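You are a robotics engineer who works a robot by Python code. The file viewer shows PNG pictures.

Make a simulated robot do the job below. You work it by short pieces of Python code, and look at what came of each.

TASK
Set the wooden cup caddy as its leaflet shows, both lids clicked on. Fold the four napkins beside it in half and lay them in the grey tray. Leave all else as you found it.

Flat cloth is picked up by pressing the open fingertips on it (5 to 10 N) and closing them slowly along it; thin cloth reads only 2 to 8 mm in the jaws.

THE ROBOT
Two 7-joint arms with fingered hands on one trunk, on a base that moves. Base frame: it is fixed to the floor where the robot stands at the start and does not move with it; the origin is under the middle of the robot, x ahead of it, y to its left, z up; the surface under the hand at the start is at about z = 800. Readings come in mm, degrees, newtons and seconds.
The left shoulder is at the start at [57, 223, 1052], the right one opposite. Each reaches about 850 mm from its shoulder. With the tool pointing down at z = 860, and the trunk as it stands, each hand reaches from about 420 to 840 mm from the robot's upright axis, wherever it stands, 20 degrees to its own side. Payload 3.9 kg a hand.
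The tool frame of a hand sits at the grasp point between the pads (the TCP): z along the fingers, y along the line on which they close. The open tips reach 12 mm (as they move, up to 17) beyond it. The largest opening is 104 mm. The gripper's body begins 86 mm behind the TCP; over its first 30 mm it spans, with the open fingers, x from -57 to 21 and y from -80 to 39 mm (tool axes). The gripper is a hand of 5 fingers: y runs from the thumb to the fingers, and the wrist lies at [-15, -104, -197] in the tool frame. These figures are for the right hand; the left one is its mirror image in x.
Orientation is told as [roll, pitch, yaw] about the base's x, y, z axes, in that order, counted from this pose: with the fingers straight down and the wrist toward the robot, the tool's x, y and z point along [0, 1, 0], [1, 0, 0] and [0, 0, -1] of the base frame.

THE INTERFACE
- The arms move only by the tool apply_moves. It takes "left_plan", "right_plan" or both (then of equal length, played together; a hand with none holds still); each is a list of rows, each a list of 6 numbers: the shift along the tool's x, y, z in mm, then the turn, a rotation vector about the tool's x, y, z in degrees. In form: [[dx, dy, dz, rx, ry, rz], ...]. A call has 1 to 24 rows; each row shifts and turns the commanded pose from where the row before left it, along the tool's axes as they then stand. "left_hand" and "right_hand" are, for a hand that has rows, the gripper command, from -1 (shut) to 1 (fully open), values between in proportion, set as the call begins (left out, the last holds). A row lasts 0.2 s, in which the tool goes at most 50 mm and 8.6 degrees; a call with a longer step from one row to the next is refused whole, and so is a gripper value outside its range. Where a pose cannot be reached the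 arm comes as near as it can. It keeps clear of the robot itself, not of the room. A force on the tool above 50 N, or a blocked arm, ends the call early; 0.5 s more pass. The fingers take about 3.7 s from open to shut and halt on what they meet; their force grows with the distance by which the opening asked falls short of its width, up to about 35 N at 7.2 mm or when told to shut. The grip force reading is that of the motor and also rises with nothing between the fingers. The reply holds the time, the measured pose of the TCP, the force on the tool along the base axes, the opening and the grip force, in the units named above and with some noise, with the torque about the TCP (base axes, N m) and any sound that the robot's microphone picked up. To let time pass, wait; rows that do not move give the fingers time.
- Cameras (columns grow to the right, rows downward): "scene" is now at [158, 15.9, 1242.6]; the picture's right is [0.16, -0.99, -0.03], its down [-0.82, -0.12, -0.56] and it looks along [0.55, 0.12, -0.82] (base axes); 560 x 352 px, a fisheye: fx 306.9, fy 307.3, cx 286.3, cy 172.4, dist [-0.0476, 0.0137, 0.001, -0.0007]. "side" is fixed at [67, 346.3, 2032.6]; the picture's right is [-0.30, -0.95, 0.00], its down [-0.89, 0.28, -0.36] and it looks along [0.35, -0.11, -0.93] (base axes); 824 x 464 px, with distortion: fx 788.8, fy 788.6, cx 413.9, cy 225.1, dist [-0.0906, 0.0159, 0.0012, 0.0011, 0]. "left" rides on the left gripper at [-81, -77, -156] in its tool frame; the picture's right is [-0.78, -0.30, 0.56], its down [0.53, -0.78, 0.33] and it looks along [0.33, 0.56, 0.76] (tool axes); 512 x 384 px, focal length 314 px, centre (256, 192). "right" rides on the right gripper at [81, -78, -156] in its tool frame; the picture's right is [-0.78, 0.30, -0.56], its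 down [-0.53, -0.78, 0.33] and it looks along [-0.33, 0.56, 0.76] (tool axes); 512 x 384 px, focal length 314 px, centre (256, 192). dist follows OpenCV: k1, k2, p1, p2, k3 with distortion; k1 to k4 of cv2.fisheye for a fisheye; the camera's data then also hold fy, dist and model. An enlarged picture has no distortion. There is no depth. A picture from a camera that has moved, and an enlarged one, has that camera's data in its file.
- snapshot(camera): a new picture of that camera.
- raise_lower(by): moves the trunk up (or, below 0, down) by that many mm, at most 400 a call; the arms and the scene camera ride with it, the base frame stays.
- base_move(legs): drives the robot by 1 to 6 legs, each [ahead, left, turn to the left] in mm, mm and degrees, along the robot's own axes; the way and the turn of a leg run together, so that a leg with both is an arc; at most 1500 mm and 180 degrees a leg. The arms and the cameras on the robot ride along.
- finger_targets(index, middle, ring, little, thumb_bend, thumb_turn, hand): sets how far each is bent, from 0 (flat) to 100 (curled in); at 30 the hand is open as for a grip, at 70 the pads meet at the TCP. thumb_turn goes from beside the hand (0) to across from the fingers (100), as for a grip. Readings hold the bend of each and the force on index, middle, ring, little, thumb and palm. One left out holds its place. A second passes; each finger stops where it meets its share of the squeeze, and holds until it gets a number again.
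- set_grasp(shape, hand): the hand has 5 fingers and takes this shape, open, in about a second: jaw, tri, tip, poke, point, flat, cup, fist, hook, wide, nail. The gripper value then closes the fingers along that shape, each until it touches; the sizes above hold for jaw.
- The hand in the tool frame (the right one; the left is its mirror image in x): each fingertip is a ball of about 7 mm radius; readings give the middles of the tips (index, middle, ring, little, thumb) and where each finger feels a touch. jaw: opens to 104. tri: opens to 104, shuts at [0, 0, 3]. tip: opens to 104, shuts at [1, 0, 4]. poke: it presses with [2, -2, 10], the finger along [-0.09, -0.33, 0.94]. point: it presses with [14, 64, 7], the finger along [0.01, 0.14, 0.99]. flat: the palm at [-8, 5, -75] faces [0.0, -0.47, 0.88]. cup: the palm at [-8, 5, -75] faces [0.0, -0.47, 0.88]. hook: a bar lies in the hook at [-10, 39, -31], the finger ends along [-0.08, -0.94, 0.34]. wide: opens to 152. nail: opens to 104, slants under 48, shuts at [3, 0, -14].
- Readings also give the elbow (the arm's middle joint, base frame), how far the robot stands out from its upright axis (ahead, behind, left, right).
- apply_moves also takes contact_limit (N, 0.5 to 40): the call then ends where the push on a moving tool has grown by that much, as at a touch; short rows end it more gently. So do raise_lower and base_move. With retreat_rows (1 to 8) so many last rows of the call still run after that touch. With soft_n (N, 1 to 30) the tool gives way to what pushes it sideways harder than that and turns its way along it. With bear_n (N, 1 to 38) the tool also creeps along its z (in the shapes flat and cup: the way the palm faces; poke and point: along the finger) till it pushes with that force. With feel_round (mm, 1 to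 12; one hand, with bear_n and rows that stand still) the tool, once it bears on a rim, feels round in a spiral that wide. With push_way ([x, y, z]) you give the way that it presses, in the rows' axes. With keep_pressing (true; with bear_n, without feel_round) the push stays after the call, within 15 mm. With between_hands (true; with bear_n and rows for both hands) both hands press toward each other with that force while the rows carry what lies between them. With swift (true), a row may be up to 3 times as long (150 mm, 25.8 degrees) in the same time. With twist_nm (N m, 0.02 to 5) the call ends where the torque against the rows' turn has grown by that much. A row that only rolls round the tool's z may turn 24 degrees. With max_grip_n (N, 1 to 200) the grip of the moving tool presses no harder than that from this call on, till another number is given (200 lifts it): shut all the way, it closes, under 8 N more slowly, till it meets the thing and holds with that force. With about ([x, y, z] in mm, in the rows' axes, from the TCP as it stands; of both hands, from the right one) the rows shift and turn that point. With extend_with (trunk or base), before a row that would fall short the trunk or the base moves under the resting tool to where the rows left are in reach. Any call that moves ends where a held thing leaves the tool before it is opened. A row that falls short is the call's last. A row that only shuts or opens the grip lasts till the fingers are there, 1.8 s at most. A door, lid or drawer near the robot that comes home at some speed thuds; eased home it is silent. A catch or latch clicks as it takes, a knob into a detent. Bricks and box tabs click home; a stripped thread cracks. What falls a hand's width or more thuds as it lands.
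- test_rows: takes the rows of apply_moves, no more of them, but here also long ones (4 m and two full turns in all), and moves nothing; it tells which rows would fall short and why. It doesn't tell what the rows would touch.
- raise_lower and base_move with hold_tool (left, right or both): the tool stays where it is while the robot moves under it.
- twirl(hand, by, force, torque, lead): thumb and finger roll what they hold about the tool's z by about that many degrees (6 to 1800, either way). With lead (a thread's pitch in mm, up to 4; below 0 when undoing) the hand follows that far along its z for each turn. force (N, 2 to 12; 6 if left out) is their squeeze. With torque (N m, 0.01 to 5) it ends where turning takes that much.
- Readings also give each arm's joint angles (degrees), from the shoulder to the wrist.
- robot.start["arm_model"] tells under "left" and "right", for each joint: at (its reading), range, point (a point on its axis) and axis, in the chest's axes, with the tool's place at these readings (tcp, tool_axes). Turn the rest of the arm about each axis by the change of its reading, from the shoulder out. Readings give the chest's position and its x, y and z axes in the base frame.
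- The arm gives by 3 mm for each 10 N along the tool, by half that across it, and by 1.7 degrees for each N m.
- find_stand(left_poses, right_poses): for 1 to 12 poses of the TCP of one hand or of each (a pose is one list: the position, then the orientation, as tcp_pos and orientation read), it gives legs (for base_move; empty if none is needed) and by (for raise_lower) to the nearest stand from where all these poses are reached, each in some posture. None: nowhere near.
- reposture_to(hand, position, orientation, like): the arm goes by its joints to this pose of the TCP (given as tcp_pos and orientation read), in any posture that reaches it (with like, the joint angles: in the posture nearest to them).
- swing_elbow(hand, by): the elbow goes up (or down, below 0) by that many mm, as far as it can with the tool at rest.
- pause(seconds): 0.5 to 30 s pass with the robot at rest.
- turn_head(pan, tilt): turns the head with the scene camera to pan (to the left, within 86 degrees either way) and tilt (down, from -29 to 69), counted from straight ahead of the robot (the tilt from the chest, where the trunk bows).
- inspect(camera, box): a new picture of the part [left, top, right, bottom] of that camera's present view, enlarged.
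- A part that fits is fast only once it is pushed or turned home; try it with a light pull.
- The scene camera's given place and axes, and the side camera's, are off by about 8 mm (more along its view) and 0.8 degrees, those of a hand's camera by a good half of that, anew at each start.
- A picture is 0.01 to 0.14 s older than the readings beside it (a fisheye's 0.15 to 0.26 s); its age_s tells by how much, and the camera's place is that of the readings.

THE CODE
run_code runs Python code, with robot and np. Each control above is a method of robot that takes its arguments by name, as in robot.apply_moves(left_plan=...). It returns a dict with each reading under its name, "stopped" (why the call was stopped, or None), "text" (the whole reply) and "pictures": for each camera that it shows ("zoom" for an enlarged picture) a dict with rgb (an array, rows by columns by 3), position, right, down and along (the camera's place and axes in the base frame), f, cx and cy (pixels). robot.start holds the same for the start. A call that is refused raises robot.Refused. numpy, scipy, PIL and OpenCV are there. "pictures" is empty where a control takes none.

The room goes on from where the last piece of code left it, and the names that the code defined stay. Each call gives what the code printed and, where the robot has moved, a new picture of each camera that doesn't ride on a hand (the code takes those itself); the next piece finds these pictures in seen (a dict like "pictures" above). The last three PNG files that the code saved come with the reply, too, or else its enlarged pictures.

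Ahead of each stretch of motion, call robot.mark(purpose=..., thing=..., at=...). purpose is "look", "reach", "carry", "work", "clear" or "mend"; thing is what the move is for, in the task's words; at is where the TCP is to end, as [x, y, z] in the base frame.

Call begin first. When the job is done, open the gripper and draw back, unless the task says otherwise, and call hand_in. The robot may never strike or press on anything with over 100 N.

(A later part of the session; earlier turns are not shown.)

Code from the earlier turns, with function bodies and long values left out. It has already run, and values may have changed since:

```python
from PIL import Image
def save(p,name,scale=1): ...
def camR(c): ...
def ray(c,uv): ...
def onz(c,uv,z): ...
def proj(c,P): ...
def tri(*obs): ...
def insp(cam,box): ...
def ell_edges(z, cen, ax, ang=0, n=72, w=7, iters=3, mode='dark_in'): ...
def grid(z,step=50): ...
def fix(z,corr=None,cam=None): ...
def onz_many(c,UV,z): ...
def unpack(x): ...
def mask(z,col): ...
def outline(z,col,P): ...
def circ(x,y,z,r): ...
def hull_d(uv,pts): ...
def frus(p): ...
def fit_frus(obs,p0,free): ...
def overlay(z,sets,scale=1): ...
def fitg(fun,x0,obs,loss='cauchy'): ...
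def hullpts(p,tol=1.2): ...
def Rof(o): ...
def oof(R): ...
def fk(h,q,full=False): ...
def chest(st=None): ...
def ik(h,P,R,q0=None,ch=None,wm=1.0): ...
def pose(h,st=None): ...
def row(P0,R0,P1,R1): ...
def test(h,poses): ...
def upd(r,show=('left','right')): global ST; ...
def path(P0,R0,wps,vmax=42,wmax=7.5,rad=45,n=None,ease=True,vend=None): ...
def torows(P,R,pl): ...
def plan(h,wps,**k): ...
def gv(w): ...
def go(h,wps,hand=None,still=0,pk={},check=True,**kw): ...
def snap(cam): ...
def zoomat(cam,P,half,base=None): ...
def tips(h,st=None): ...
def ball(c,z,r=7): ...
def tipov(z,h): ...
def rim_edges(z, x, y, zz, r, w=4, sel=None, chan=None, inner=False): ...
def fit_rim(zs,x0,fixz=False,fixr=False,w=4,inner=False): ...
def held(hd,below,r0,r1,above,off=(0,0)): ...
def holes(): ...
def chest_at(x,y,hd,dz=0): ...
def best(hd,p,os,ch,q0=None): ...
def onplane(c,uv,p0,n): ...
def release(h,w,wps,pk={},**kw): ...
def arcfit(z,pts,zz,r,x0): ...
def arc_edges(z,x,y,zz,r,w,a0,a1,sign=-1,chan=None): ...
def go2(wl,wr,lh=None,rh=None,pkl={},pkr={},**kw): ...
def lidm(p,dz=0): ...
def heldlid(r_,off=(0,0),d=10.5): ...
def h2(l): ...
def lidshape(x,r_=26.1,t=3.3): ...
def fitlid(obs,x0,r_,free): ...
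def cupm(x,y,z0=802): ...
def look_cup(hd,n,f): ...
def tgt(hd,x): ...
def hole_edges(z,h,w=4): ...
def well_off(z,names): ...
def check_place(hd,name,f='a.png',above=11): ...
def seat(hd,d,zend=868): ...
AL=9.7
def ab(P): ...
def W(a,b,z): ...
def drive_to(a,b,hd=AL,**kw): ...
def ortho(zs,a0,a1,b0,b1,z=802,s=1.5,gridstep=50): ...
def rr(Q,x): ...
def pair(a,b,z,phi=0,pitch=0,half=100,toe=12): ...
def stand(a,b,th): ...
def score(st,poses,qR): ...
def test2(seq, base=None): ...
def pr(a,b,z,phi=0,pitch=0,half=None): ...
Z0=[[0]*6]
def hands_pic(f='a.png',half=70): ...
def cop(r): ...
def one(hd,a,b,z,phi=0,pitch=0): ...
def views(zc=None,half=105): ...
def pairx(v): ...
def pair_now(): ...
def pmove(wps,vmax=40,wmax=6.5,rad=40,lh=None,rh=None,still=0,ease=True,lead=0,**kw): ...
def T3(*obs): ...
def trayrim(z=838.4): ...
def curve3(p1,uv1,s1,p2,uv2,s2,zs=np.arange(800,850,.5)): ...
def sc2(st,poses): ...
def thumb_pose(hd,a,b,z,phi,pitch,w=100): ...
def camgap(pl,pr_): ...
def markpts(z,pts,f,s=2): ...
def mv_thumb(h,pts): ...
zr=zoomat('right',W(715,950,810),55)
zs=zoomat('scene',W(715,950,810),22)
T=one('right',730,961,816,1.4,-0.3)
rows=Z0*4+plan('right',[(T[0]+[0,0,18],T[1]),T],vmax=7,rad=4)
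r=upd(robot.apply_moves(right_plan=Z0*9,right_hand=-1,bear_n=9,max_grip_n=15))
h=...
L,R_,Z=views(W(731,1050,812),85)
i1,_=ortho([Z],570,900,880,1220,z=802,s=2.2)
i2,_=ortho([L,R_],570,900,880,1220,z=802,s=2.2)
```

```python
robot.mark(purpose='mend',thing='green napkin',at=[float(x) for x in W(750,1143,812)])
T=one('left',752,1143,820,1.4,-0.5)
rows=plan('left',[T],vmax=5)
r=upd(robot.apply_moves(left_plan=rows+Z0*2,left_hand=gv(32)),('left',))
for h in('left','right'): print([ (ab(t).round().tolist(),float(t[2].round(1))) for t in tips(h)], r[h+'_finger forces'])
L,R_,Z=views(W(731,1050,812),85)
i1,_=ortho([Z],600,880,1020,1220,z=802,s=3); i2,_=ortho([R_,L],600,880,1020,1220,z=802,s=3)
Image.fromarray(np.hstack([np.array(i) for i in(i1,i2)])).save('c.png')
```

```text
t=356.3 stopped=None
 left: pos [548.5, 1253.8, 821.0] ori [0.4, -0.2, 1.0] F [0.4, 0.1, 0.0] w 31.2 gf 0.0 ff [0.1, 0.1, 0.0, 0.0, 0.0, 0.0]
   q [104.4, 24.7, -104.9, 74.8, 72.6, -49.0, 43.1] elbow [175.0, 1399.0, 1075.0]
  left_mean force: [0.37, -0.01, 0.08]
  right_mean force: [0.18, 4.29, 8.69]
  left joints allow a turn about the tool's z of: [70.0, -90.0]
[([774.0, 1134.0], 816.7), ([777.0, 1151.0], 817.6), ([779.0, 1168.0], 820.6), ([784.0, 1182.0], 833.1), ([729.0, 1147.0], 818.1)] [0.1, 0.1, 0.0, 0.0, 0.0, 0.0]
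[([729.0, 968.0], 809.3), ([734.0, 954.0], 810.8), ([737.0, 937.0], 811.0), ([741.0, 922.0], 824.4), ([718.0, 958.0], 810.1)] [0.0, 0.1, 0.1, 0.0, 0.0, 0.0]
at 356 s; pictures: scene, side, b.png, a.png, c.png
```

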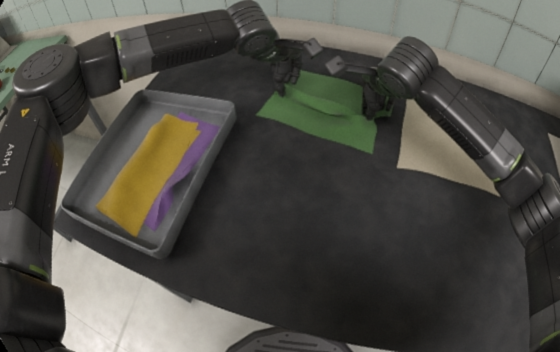

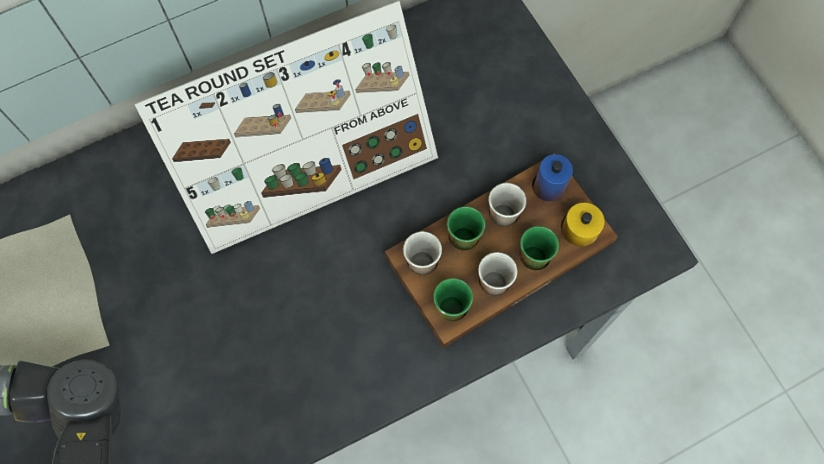

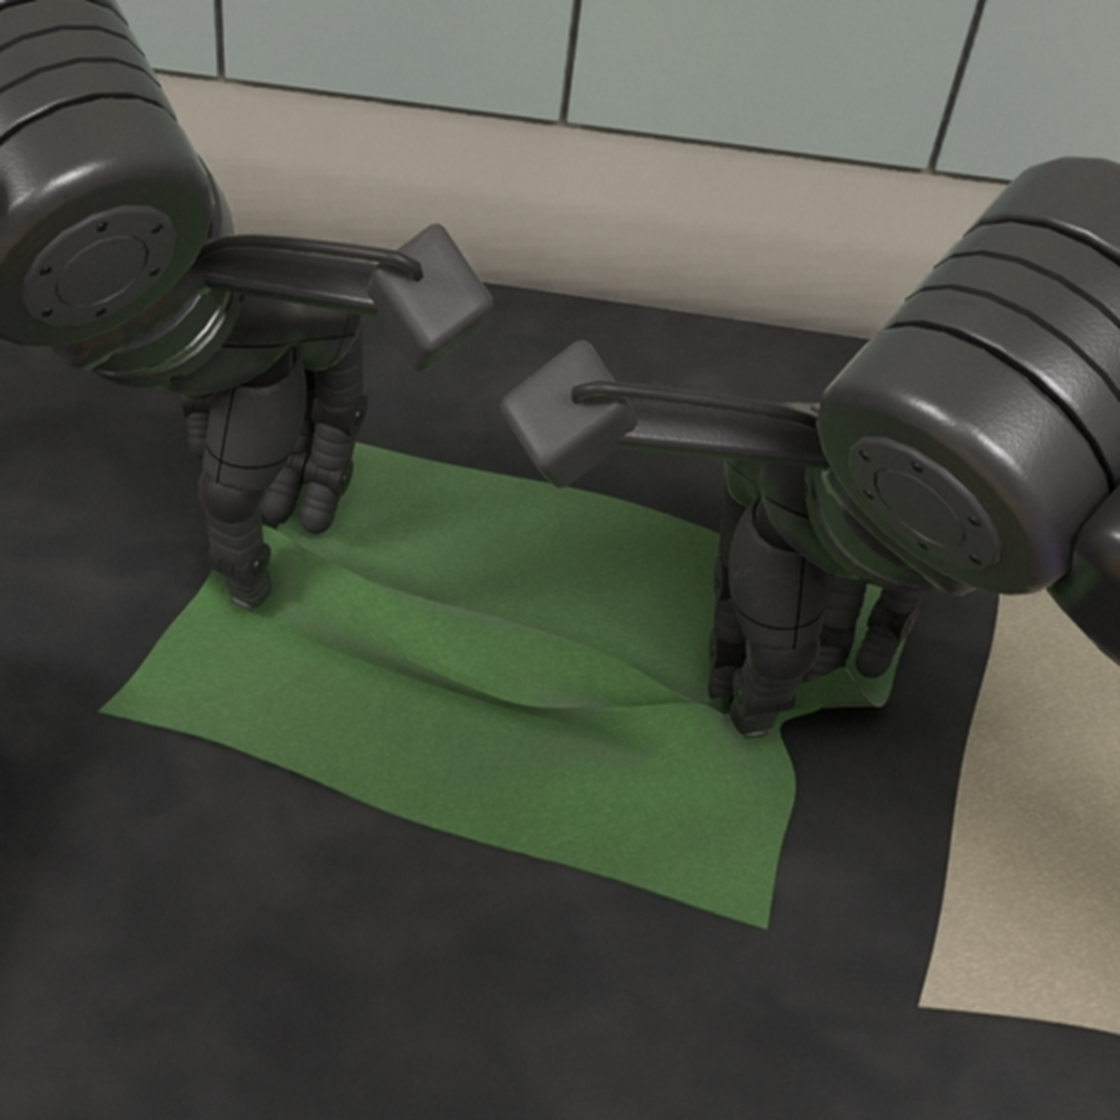

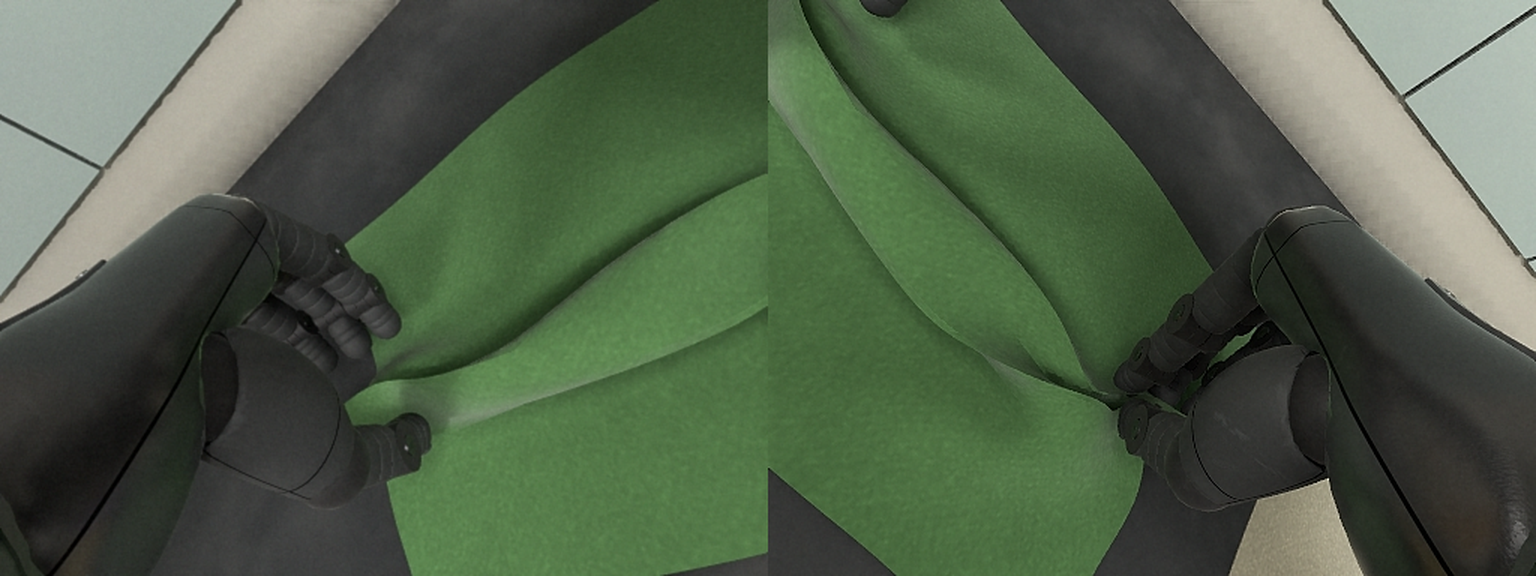

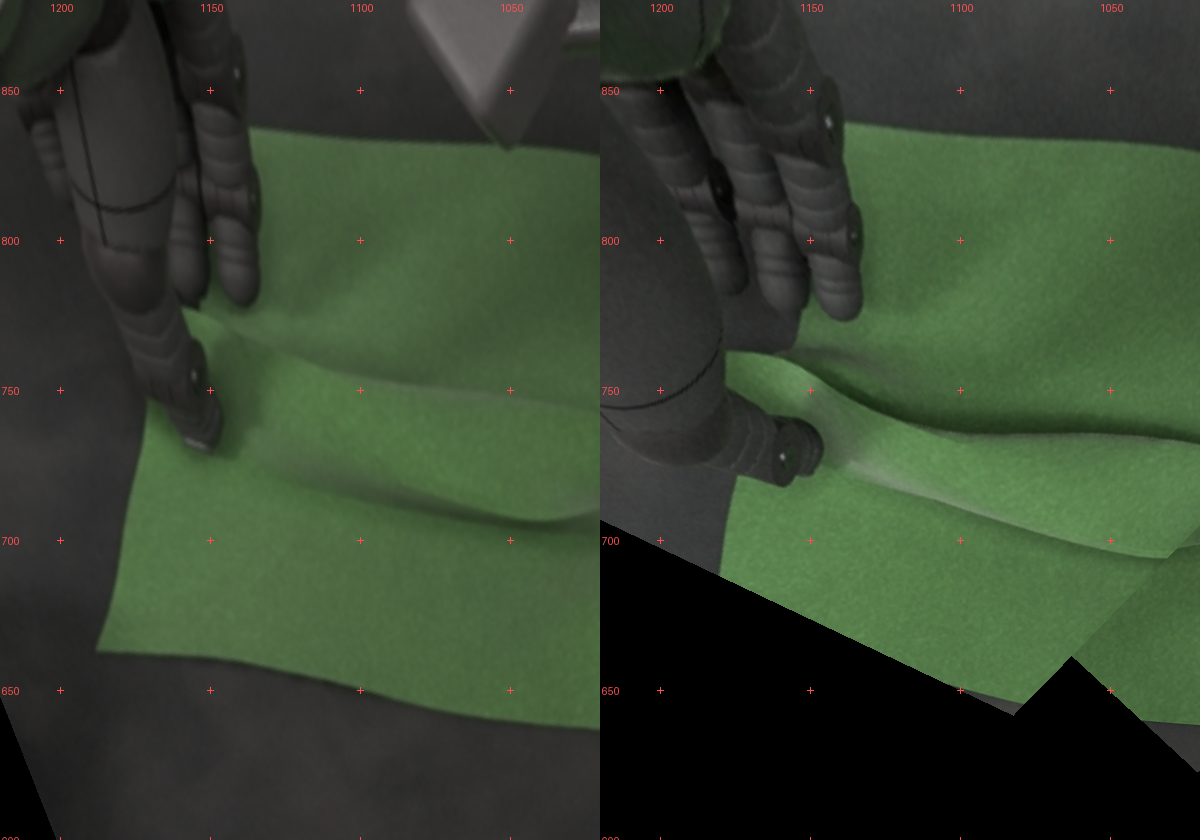

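```python
T=one('left',748,1142,816.5,1.4,0.5)
rows=plan('left',[T],vmax=3)
r=upd(robot.apply_moves(left_plan=rows+Z0*(8-len(rows)),left_hand=-1,max_grip_n=15),('left',))
for h in('left','right'): print([ (ab(t).round().tolist(),float(t[2].round(1))) for t in tips(h)], r[h+'_finger forces'])
print(pair_now())
robot.mark(purpose='carry',thing='green napkin',at=[float(x) for x in W(735,1050,990)])
r=pmove([(745,1052,865,1.4,0,93,0,-16)],vmax=8)
for h in('left','right'): print([ (ab(t).round().tolist(),float(t[2].round(1))) for t in tips(h)], r[h+'_finger forces'])
L,R_,Z=views(W(731,1050,832),85)
```

```text
t=358.4 stopped=None
 left: pos [545.1, 1251.1, 817.3] ori [-0.4, 0.0, 1.0] F [0.5, -0.9, 2.7] w 0.0 gf 15.0 ff [0.1, 0.1, 0.0, 0.1, 0.1, 0.0]
   q [103.9, 25.1, -104.7, 75.4, 72.6, -48.8, 43.5] elbow [174.0, 1400.0, 1073.0]
  left_mean force: [0.54, -0.57, 2.23]
  right_mean force: [0.38, 4.68, 8.53]
  left joints allow a turn about the tool's z of: [70.0, -90.0]
[([752.0, 1138.0], 812.9), ([756.0, 1152.0], 812.1), ([752.0, 1169.0], 817.4), ([756.0, 1184.0], 829.2), ([738.0, 1144.0], 813.3)] [0.1, 0.1, 0.0, 0.1, 0.1, 0.0]
[([729.0, 968.0], 809.3), ([734.0, 954.0], 810.8), ([737.0, 937.0], 811.0), ([741.0, 921.0], 824.3), ([718.0, 958.0], 810.1)] [0.0, 0.0, 0.0, 0.0, 0.0, 0.0]
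[ 750.3 1052.9  817.3    1.4   -0.3   88.5   -4.9  -22.5]
t=360.9 stopped=None
 left: pos [540.2, 1252.7, 864.6] ori [-0.2, 0.2, 1.4] F [0.2, -3.2, -0.3] w 0.0 gf 15.0 ff [0.0, 0.0, 0.0, 0.0, 0.1, 0.0]
   q [108.7, 26.4, -103.2, 77.6, 76.2, -53.2, 42.2] elbow [167.0, 1405.0, 1098.0]
 right: pos [560.2, 1066.7, 860.2] ori [-0.2, 0.2, 20.8] F [-0.1, 3.3, -0.5] w 1.2 gf 14.9 ff [0.0, 0.0, 0.0, 0.1, 0.0, 0.1]
   q [79.6, 24.2, -59.7, 89.8, 41.1, -87.6, 49.6] elbow [375.0, 744.0, 959.0]
  left joints allow a turn about the tool's z of: [70.0, -100.0]
  right joints allow a turn about the tool's z of: [110.0, -110.0]
pair [ 745.8 1050.6  864.6    1.4    0.2   93.2   -4.4  -16.2]
[([748.0, 1138.0], 859.1), ([750.0, 1154.0], 859.3), ([748.0, 1172.0], 864.8), ([751.0, 1186.0], 876.6), ([734.0, 1146.0], 860.6)] [0.0, 0.0, 0.0, 0.0, 0.1, 0.0]
[([731.0, 962.0], 857.1), ([736.0, 947.0], 858.6), ([739.0, 930.0], 859.0), ([742.0, 915.0], 872.4), ([720.0, 951.0], 858.2)] [0.0, 0.0, 0.0, 0.1, 0.0, 0.1]
at 361 s; pictures: scene, side, b.png, a.png
```

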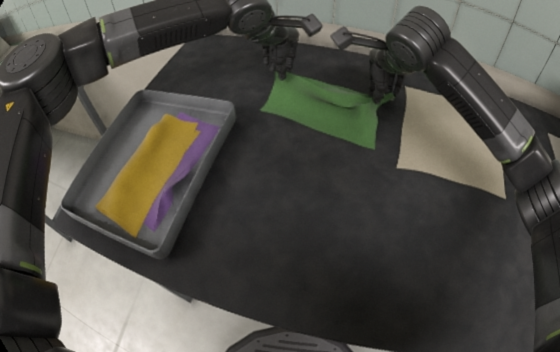

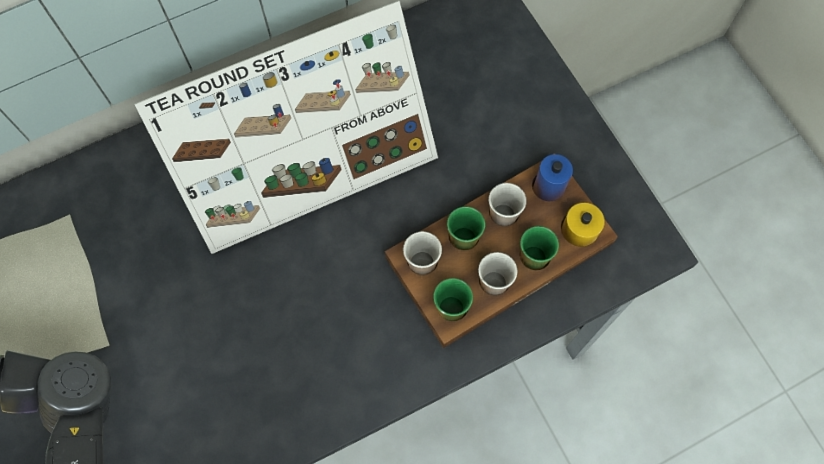

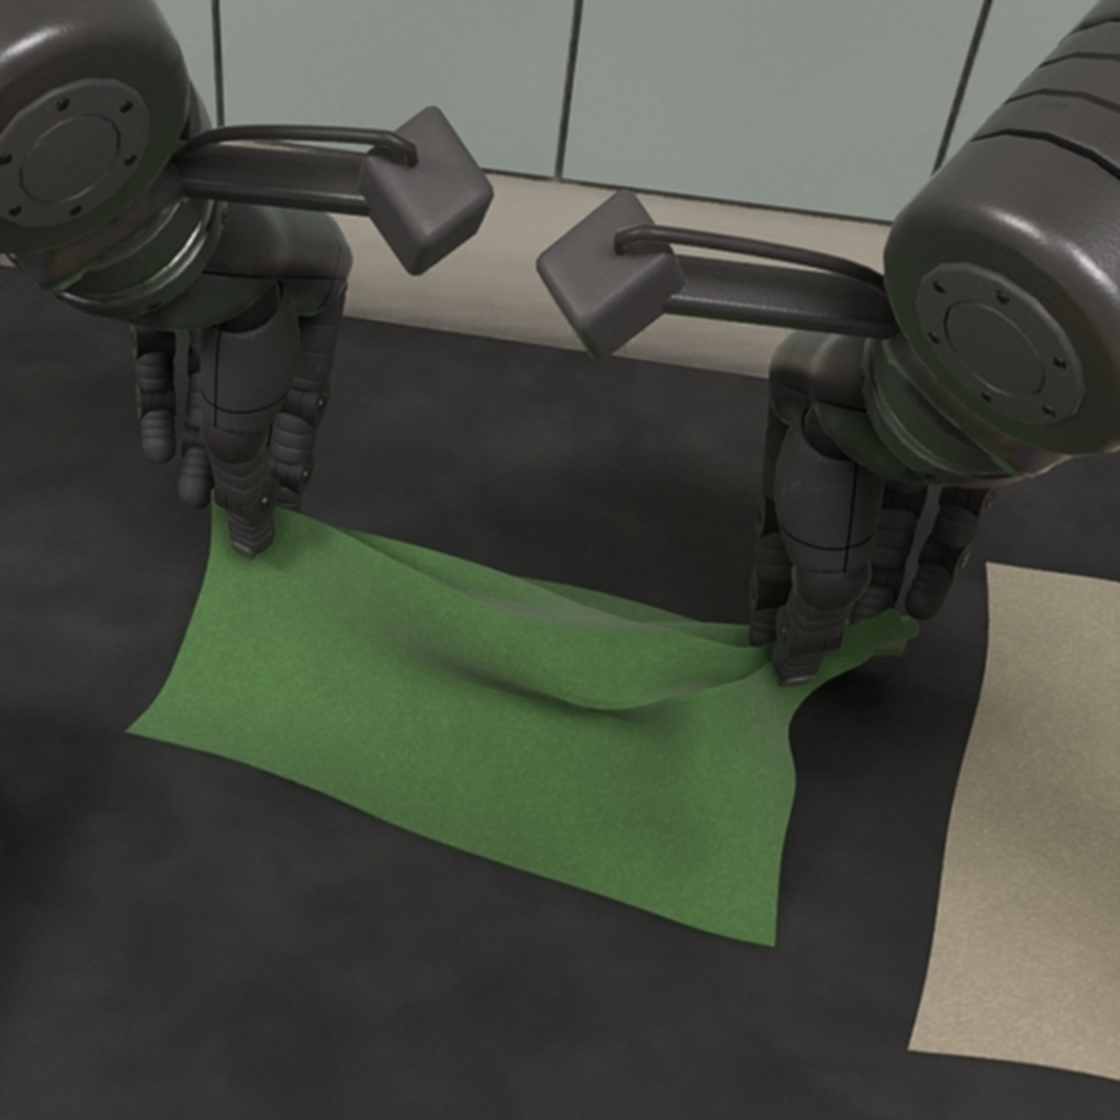

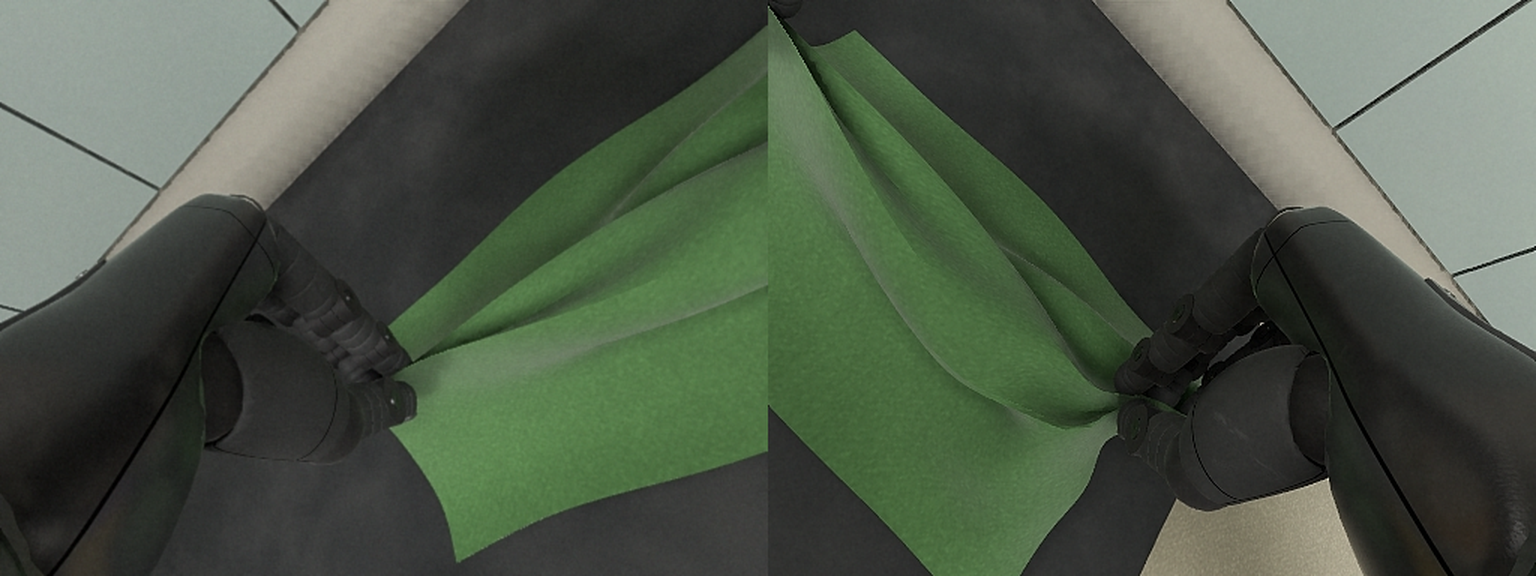

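```python
r=pmove([(715,1050,990,8,0,93,0,-8)],vmax=20)
for h in('left','right'): print([ (ab(t).round().tolist(),float(t[2].round(1))) for t in tips(h)], r[h+'_finger forces'])
L,R_,Z=views(W(715,1050,940),85)
```

```text
t=363.6 stopped=None
 left: pos [499.3, 1244.5, 989.4] ori [0.0, -0.1, 7.8] F [0.9, -1.8, -0.1] w 0.0 gf 14.8 ff [0.0, 0.0, 0.0, 0.0, 0.0, 0.0]
   q [121.2, 29.3, -98.6, 85.5, 81.3, -68.2, 49.6] elbow [139.0, 1411.0, 1162.0]
 right: pos [548.1, 1064.3, 989.5] ori [0.1, 0.4, 27.5] F [-0.3, 2.7, -0.2] w 1.2 gf 15.1 ff [0.1, 0.0, 0.0, 0.1, 0.0, 0.1]
   q [92.1, 22.6, -53.6, 87.4, 52.8, -96.6, 40.7] elbow [388.0, 756.0, 1028.0]
  left joints allow a turn about the tool's z of: [100.0, -110.0]
  right joints allow a turn about the tool's z of: [110.0, -100.0]
pair [ 714.7 1050.2  989.4    7.9    0.2   93.3    0.1   -8.1]
[([707.0, 1138.0], 983.9), ([707.0, 1154.0], 984.2), ([703.0, 1171.0], 989.7), ([705.0, 1185.0], 1001.6), ([692.0, 1144.0], 985.4)] [0.0, 0.0, 0.0, 0.0, 0.0, 0.0]
[([718.0, 961.0], 986.4), ([725.0, 947.0], 987.9), ([730.0, 931.0], 988.1), ([735.0, 916.0], 1001.5), ([709.0, 949.0], 987.5)] [0.1, 0.0, 0.0, 0.1, 0.0, 0.1]
at 364 s; pictures: scene, side, b.png, a.png
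```

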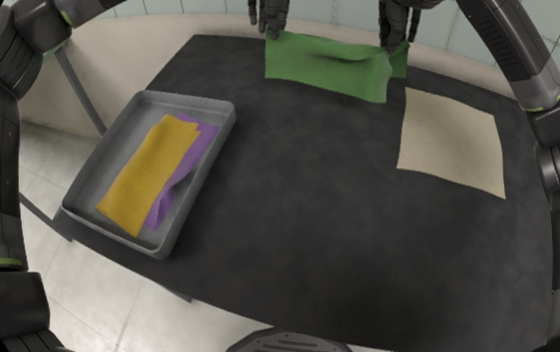

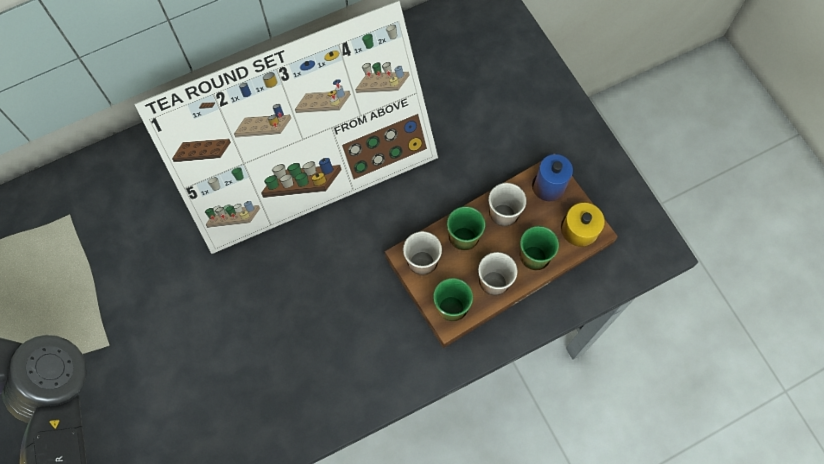

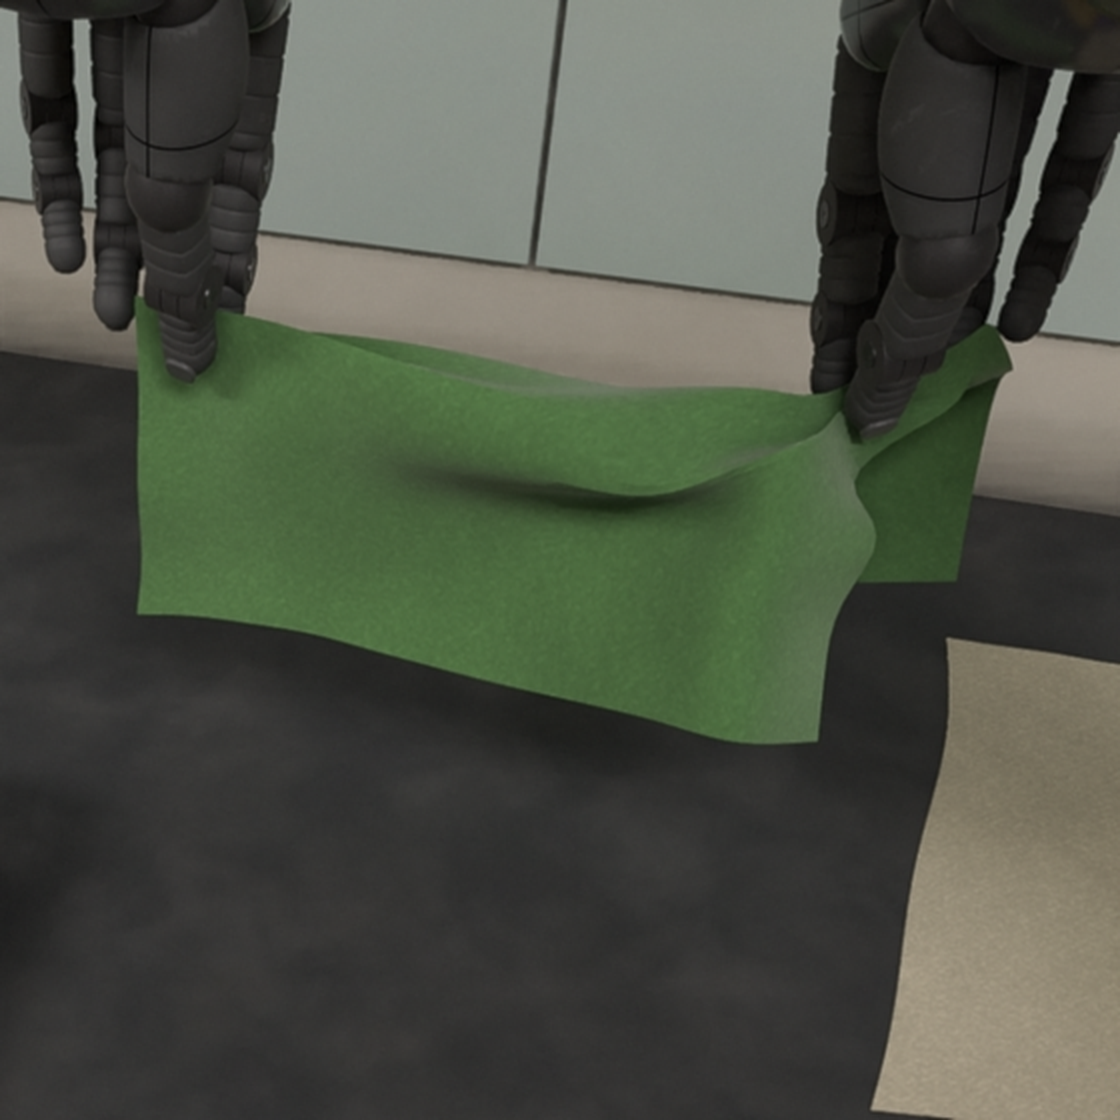

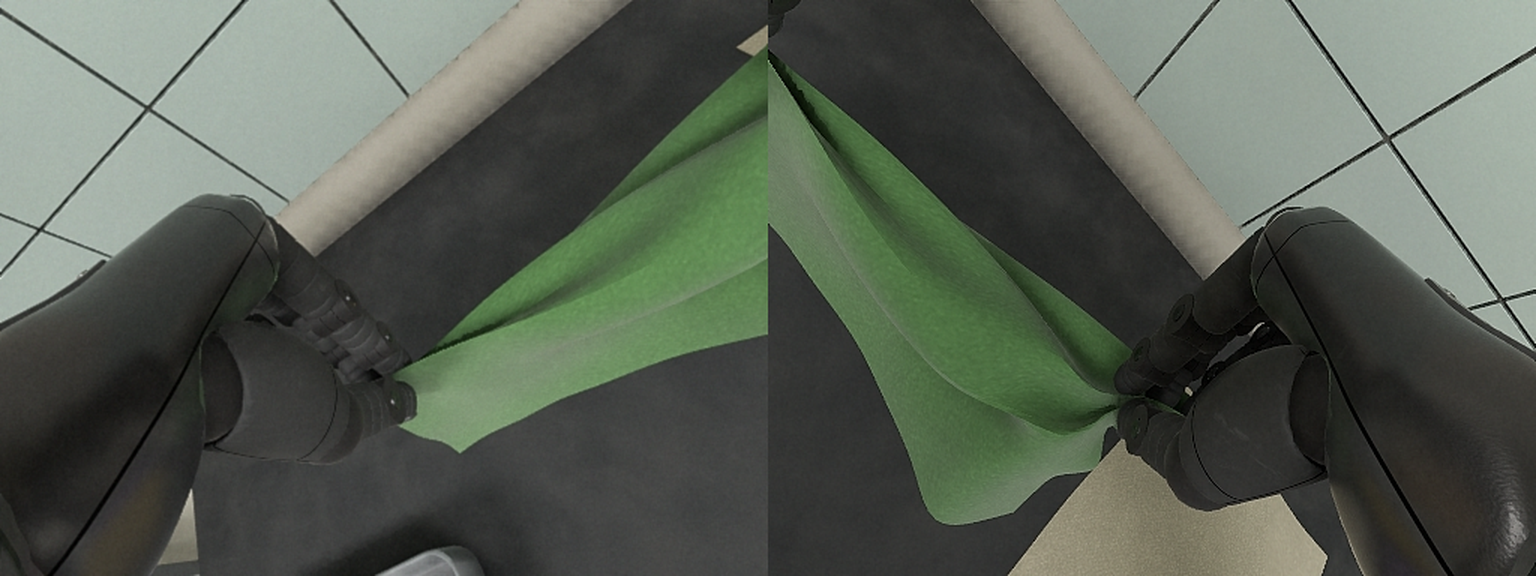

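```python
def prx(*v): return pairx(np.array(list(v)+[0]*(8-len(v)),float))
lay=[prx(485,1520,990,55,0,93),prx(488,1505,965,75,-3,93),prx(490,1498,930,90,-8,93),prx(490,1430,890,90,-14,93),prx(490,1368,852,90,-20,93),prx(490,1340,870,90,-20,93),prx(490,1440,820,90,5,100)]
for st in [(110,1020,53),(110,1050,53),(110,1080,53),(110,1050,58)]:
    print(st,sc2(st,lay), test2([(p,st) for p in lay]))
print(T3((Z,(138,613),2),(L,(460,452),1.5)), T3((Z,(818,741),2),(R_,(1015-768,512),1.5)))
```

```text
(110, 1020, 53) [[46, 34, 23, 20, 13, 10, 28], [22, 33, 42, 49, 36, 32, 38]] every row is in reach
(110, 1050, 53) [[45, 32, 21, 20, 9, 6, 29], [20, 32, 41, 44, 32, 27, 40]] every row is in reach
(110, 1080, 53) [[43, 30, 20, 19, 5, 2, 29], [20, 32, 42, 39, 28, 24, 41]] every row is in reach
(110, 1050, 58) [[44, 34, 23, 19, 6, 3, 27], [20, 33, 43, 39, 28, 24, 43]] every row is in reach
(array([ 686., 1168.,  888.]), array([0.2, 0.2])) (array([669., 939., 898.]), array([1.2, 1.2]))
at 364 s; pictures: scene, side
```

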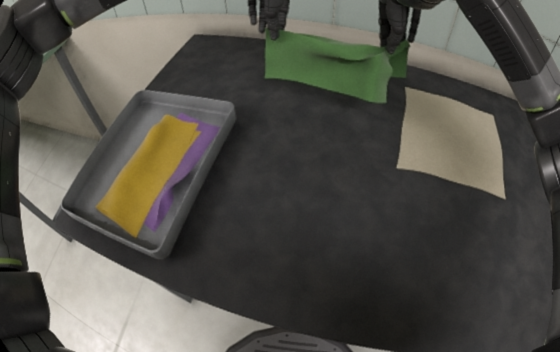

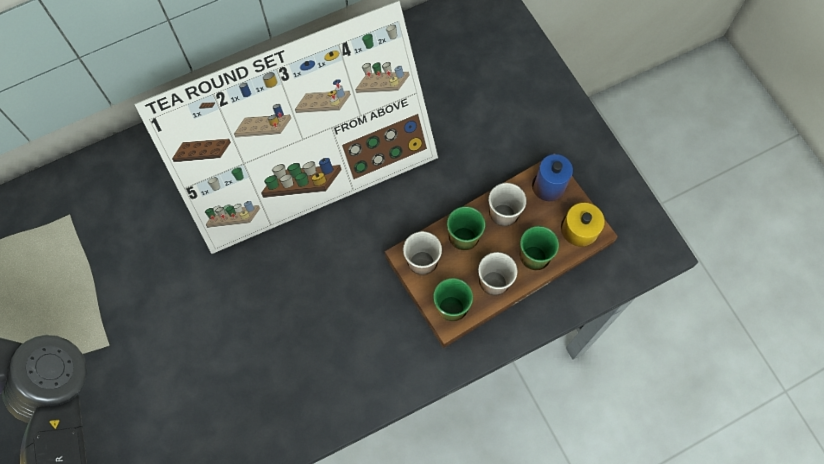

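```python
robot.mark(purpose='carry',thing='green napkin',at=[float(x) for x in W(476,1368,853)])
drive_to(110,1020,AL+53)
print(pair_now())
r=pmove([(476,1548,965,82,-4,93,0,-4),(476,1548,918,90,-8,93,0,0)],vmax=25,rad=20)
L,R_,Z=views(W(490,1450,860),110)
```

```text
t=367.0 stopped=None
 left: pos [134.6, 1619.6, 988.9] ori [0.0, 0.0, 52.5] F [2.0, -1.4, 0.0] w 0.0 gf 15.3 ff [0.0, 0.0, 0.1, 0.0, 0.1, 0.0]
   q [121.2, 29.3, -98.6, 85.6, 81.2, -68.1, 49.6] elbow [-240.0, 1486.0, 1162.0]
 right: pos [296.5, 1526.5, 989.5] ori [-0.2, 0.4, 72.6] F [-2.2, 1.9, -0.3] w 1.2 gf 14.9 ff [0.0, 0.0, 0.1, 0.0, 0.0, 0.1]
   q [92.3, 22.6, -53.7, 87.2, 52.8, -96.6, 40.1] elbow [398.0, 1195.0, 1028.0]
base [-65.6, 1024.3, 63.0] [ 107.9 1020.7]
[ 479.9 1517.4  988.9   52.8    0.2   93.3    0.6   -8. ]
t=369.5 stopped=None
 left: pos [116.1, 1590.9, 917.6] ori [1.5, -8.2, 89.5] F [1.6, 0.3, 0.2] w 0.0 gf 14.7 ff [0.0, 0.1, 0.0, 0.0, 0.0, 0.0]
   q [120.3, 21.0, -108.3, 97.8, 63.8, -88.1, 103.8] elbow [-193.0, 1483.0, 1160.0]
 right: pos [299.6, 1621.9, 917.7] ori [-1.4, -7.8, 109.6] F [-2.0, 0.6, -0.4] w 1.2 gf 14.6 ff [0.0, 0.0, 0.1, 0.0, 0.0, 0.0]
   q [85.7, 15.5, -49.5, 61.0, 66.7, -69.3, -13.1] elbow [367.0, 1218.0, 991.0]
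  left joints allow a turn about the tool's z of: [180.0, -110.0]
  right joints allow a turn about the tool's z of: [120.0, -30.0]
pair [ 475.5 1548.4  917.6   89.9   -8.1   93.1    0.1    0.1]
at 370 s; pictures: scene, side, b.png, a.png
```

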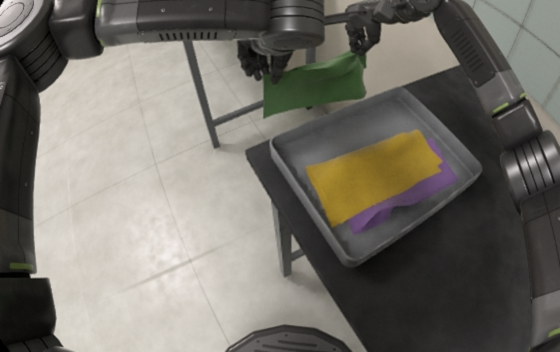

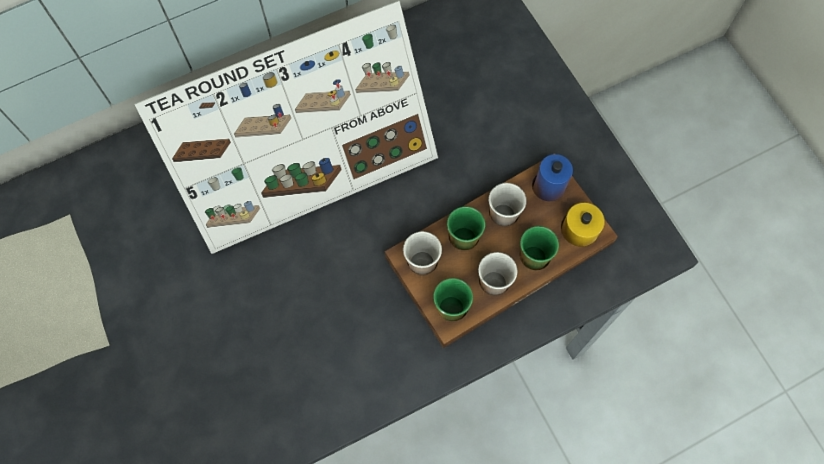

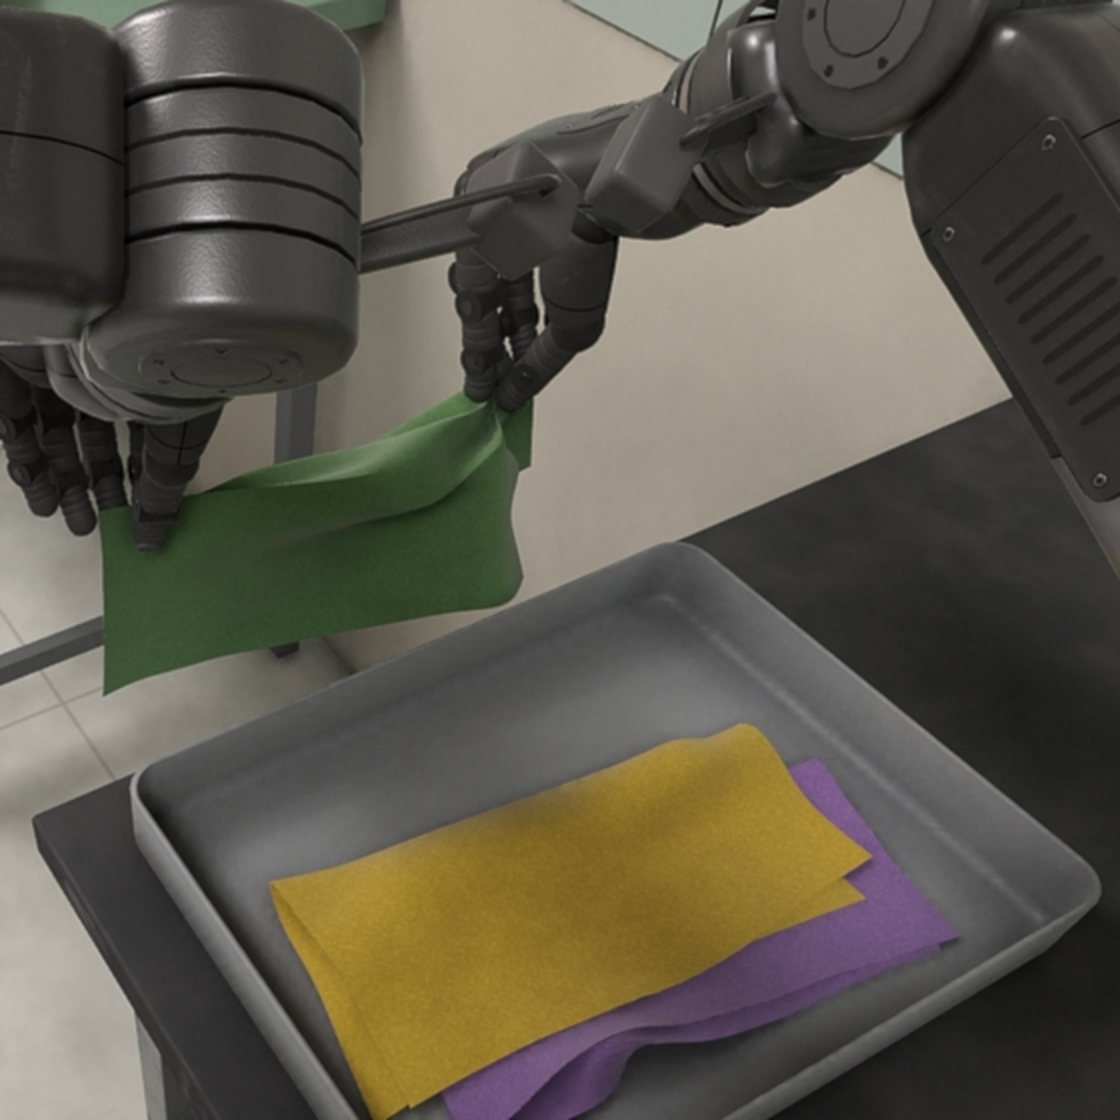

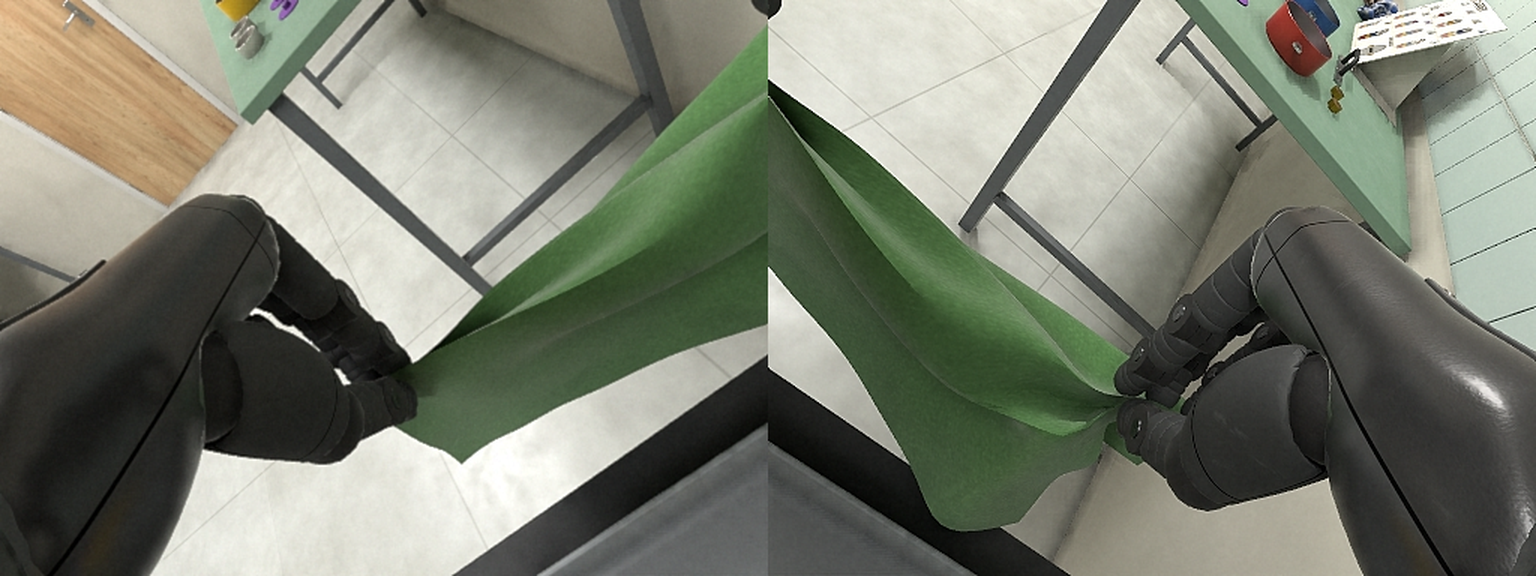

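```python
r=pmove([(476,1470,902,90,-12,93,0,0),(476,1415,876,90,-16,93,0,0),(476,1372,853,90,-20,93,0,0)],vmax=16,rad=20)
L,R_,Z=views(W(490,1390,825),100)
i1,_=ortho([Z],330,660,1220,1490,z=815,s=2.4); i2,_=ortho([L,R_],330,660,1220,1490,z=815,s=2.4)
Image.fromarray(np.hstack([np.array(i) for i in(i1,i2)])).save('c.png')
```

```text
t=374.3 stopped=None
 left: pos [147.3, 1417.0, 854.0] ori [3.5, -19.2, 89.1] F [1.8, 0.9, 0.2] w 0.0 gf 15.2 ff [0.1, 0.0, 0.0, 0.0, 0.1, 0.0]
   q [112.4, -2.1, -108.8, 111.6, 60.3, -112.1, 136.3] elbow [-64.0, 1446.0, 1122.0]
 right: pos [330.7, 1448.7, 853.2] ori [-3.6, -19.5, 110.3] F [-2.4, 0.9, -0.2] w 1.2 gf 14.8 ff [0.0, 0.0, 0.0, 0.0, 0.0, 0.1]
   q [55.1, 49.3, -40.0, 109.1, 67.9, -53.7, -4.9] elbow [450.0, 1014.0, 909.0]
  left joints allow a turn about the tool's z of: [290.0, -40.0]
  right joints allow a turn about the tool's z of: [160.0, -170.0]
pair [ 477.  1371.9  854.    90.   -19.7   93.1   -0.8    0.4]
at 374 s; pictures: scene, side, b.png, a.png, c.png
```

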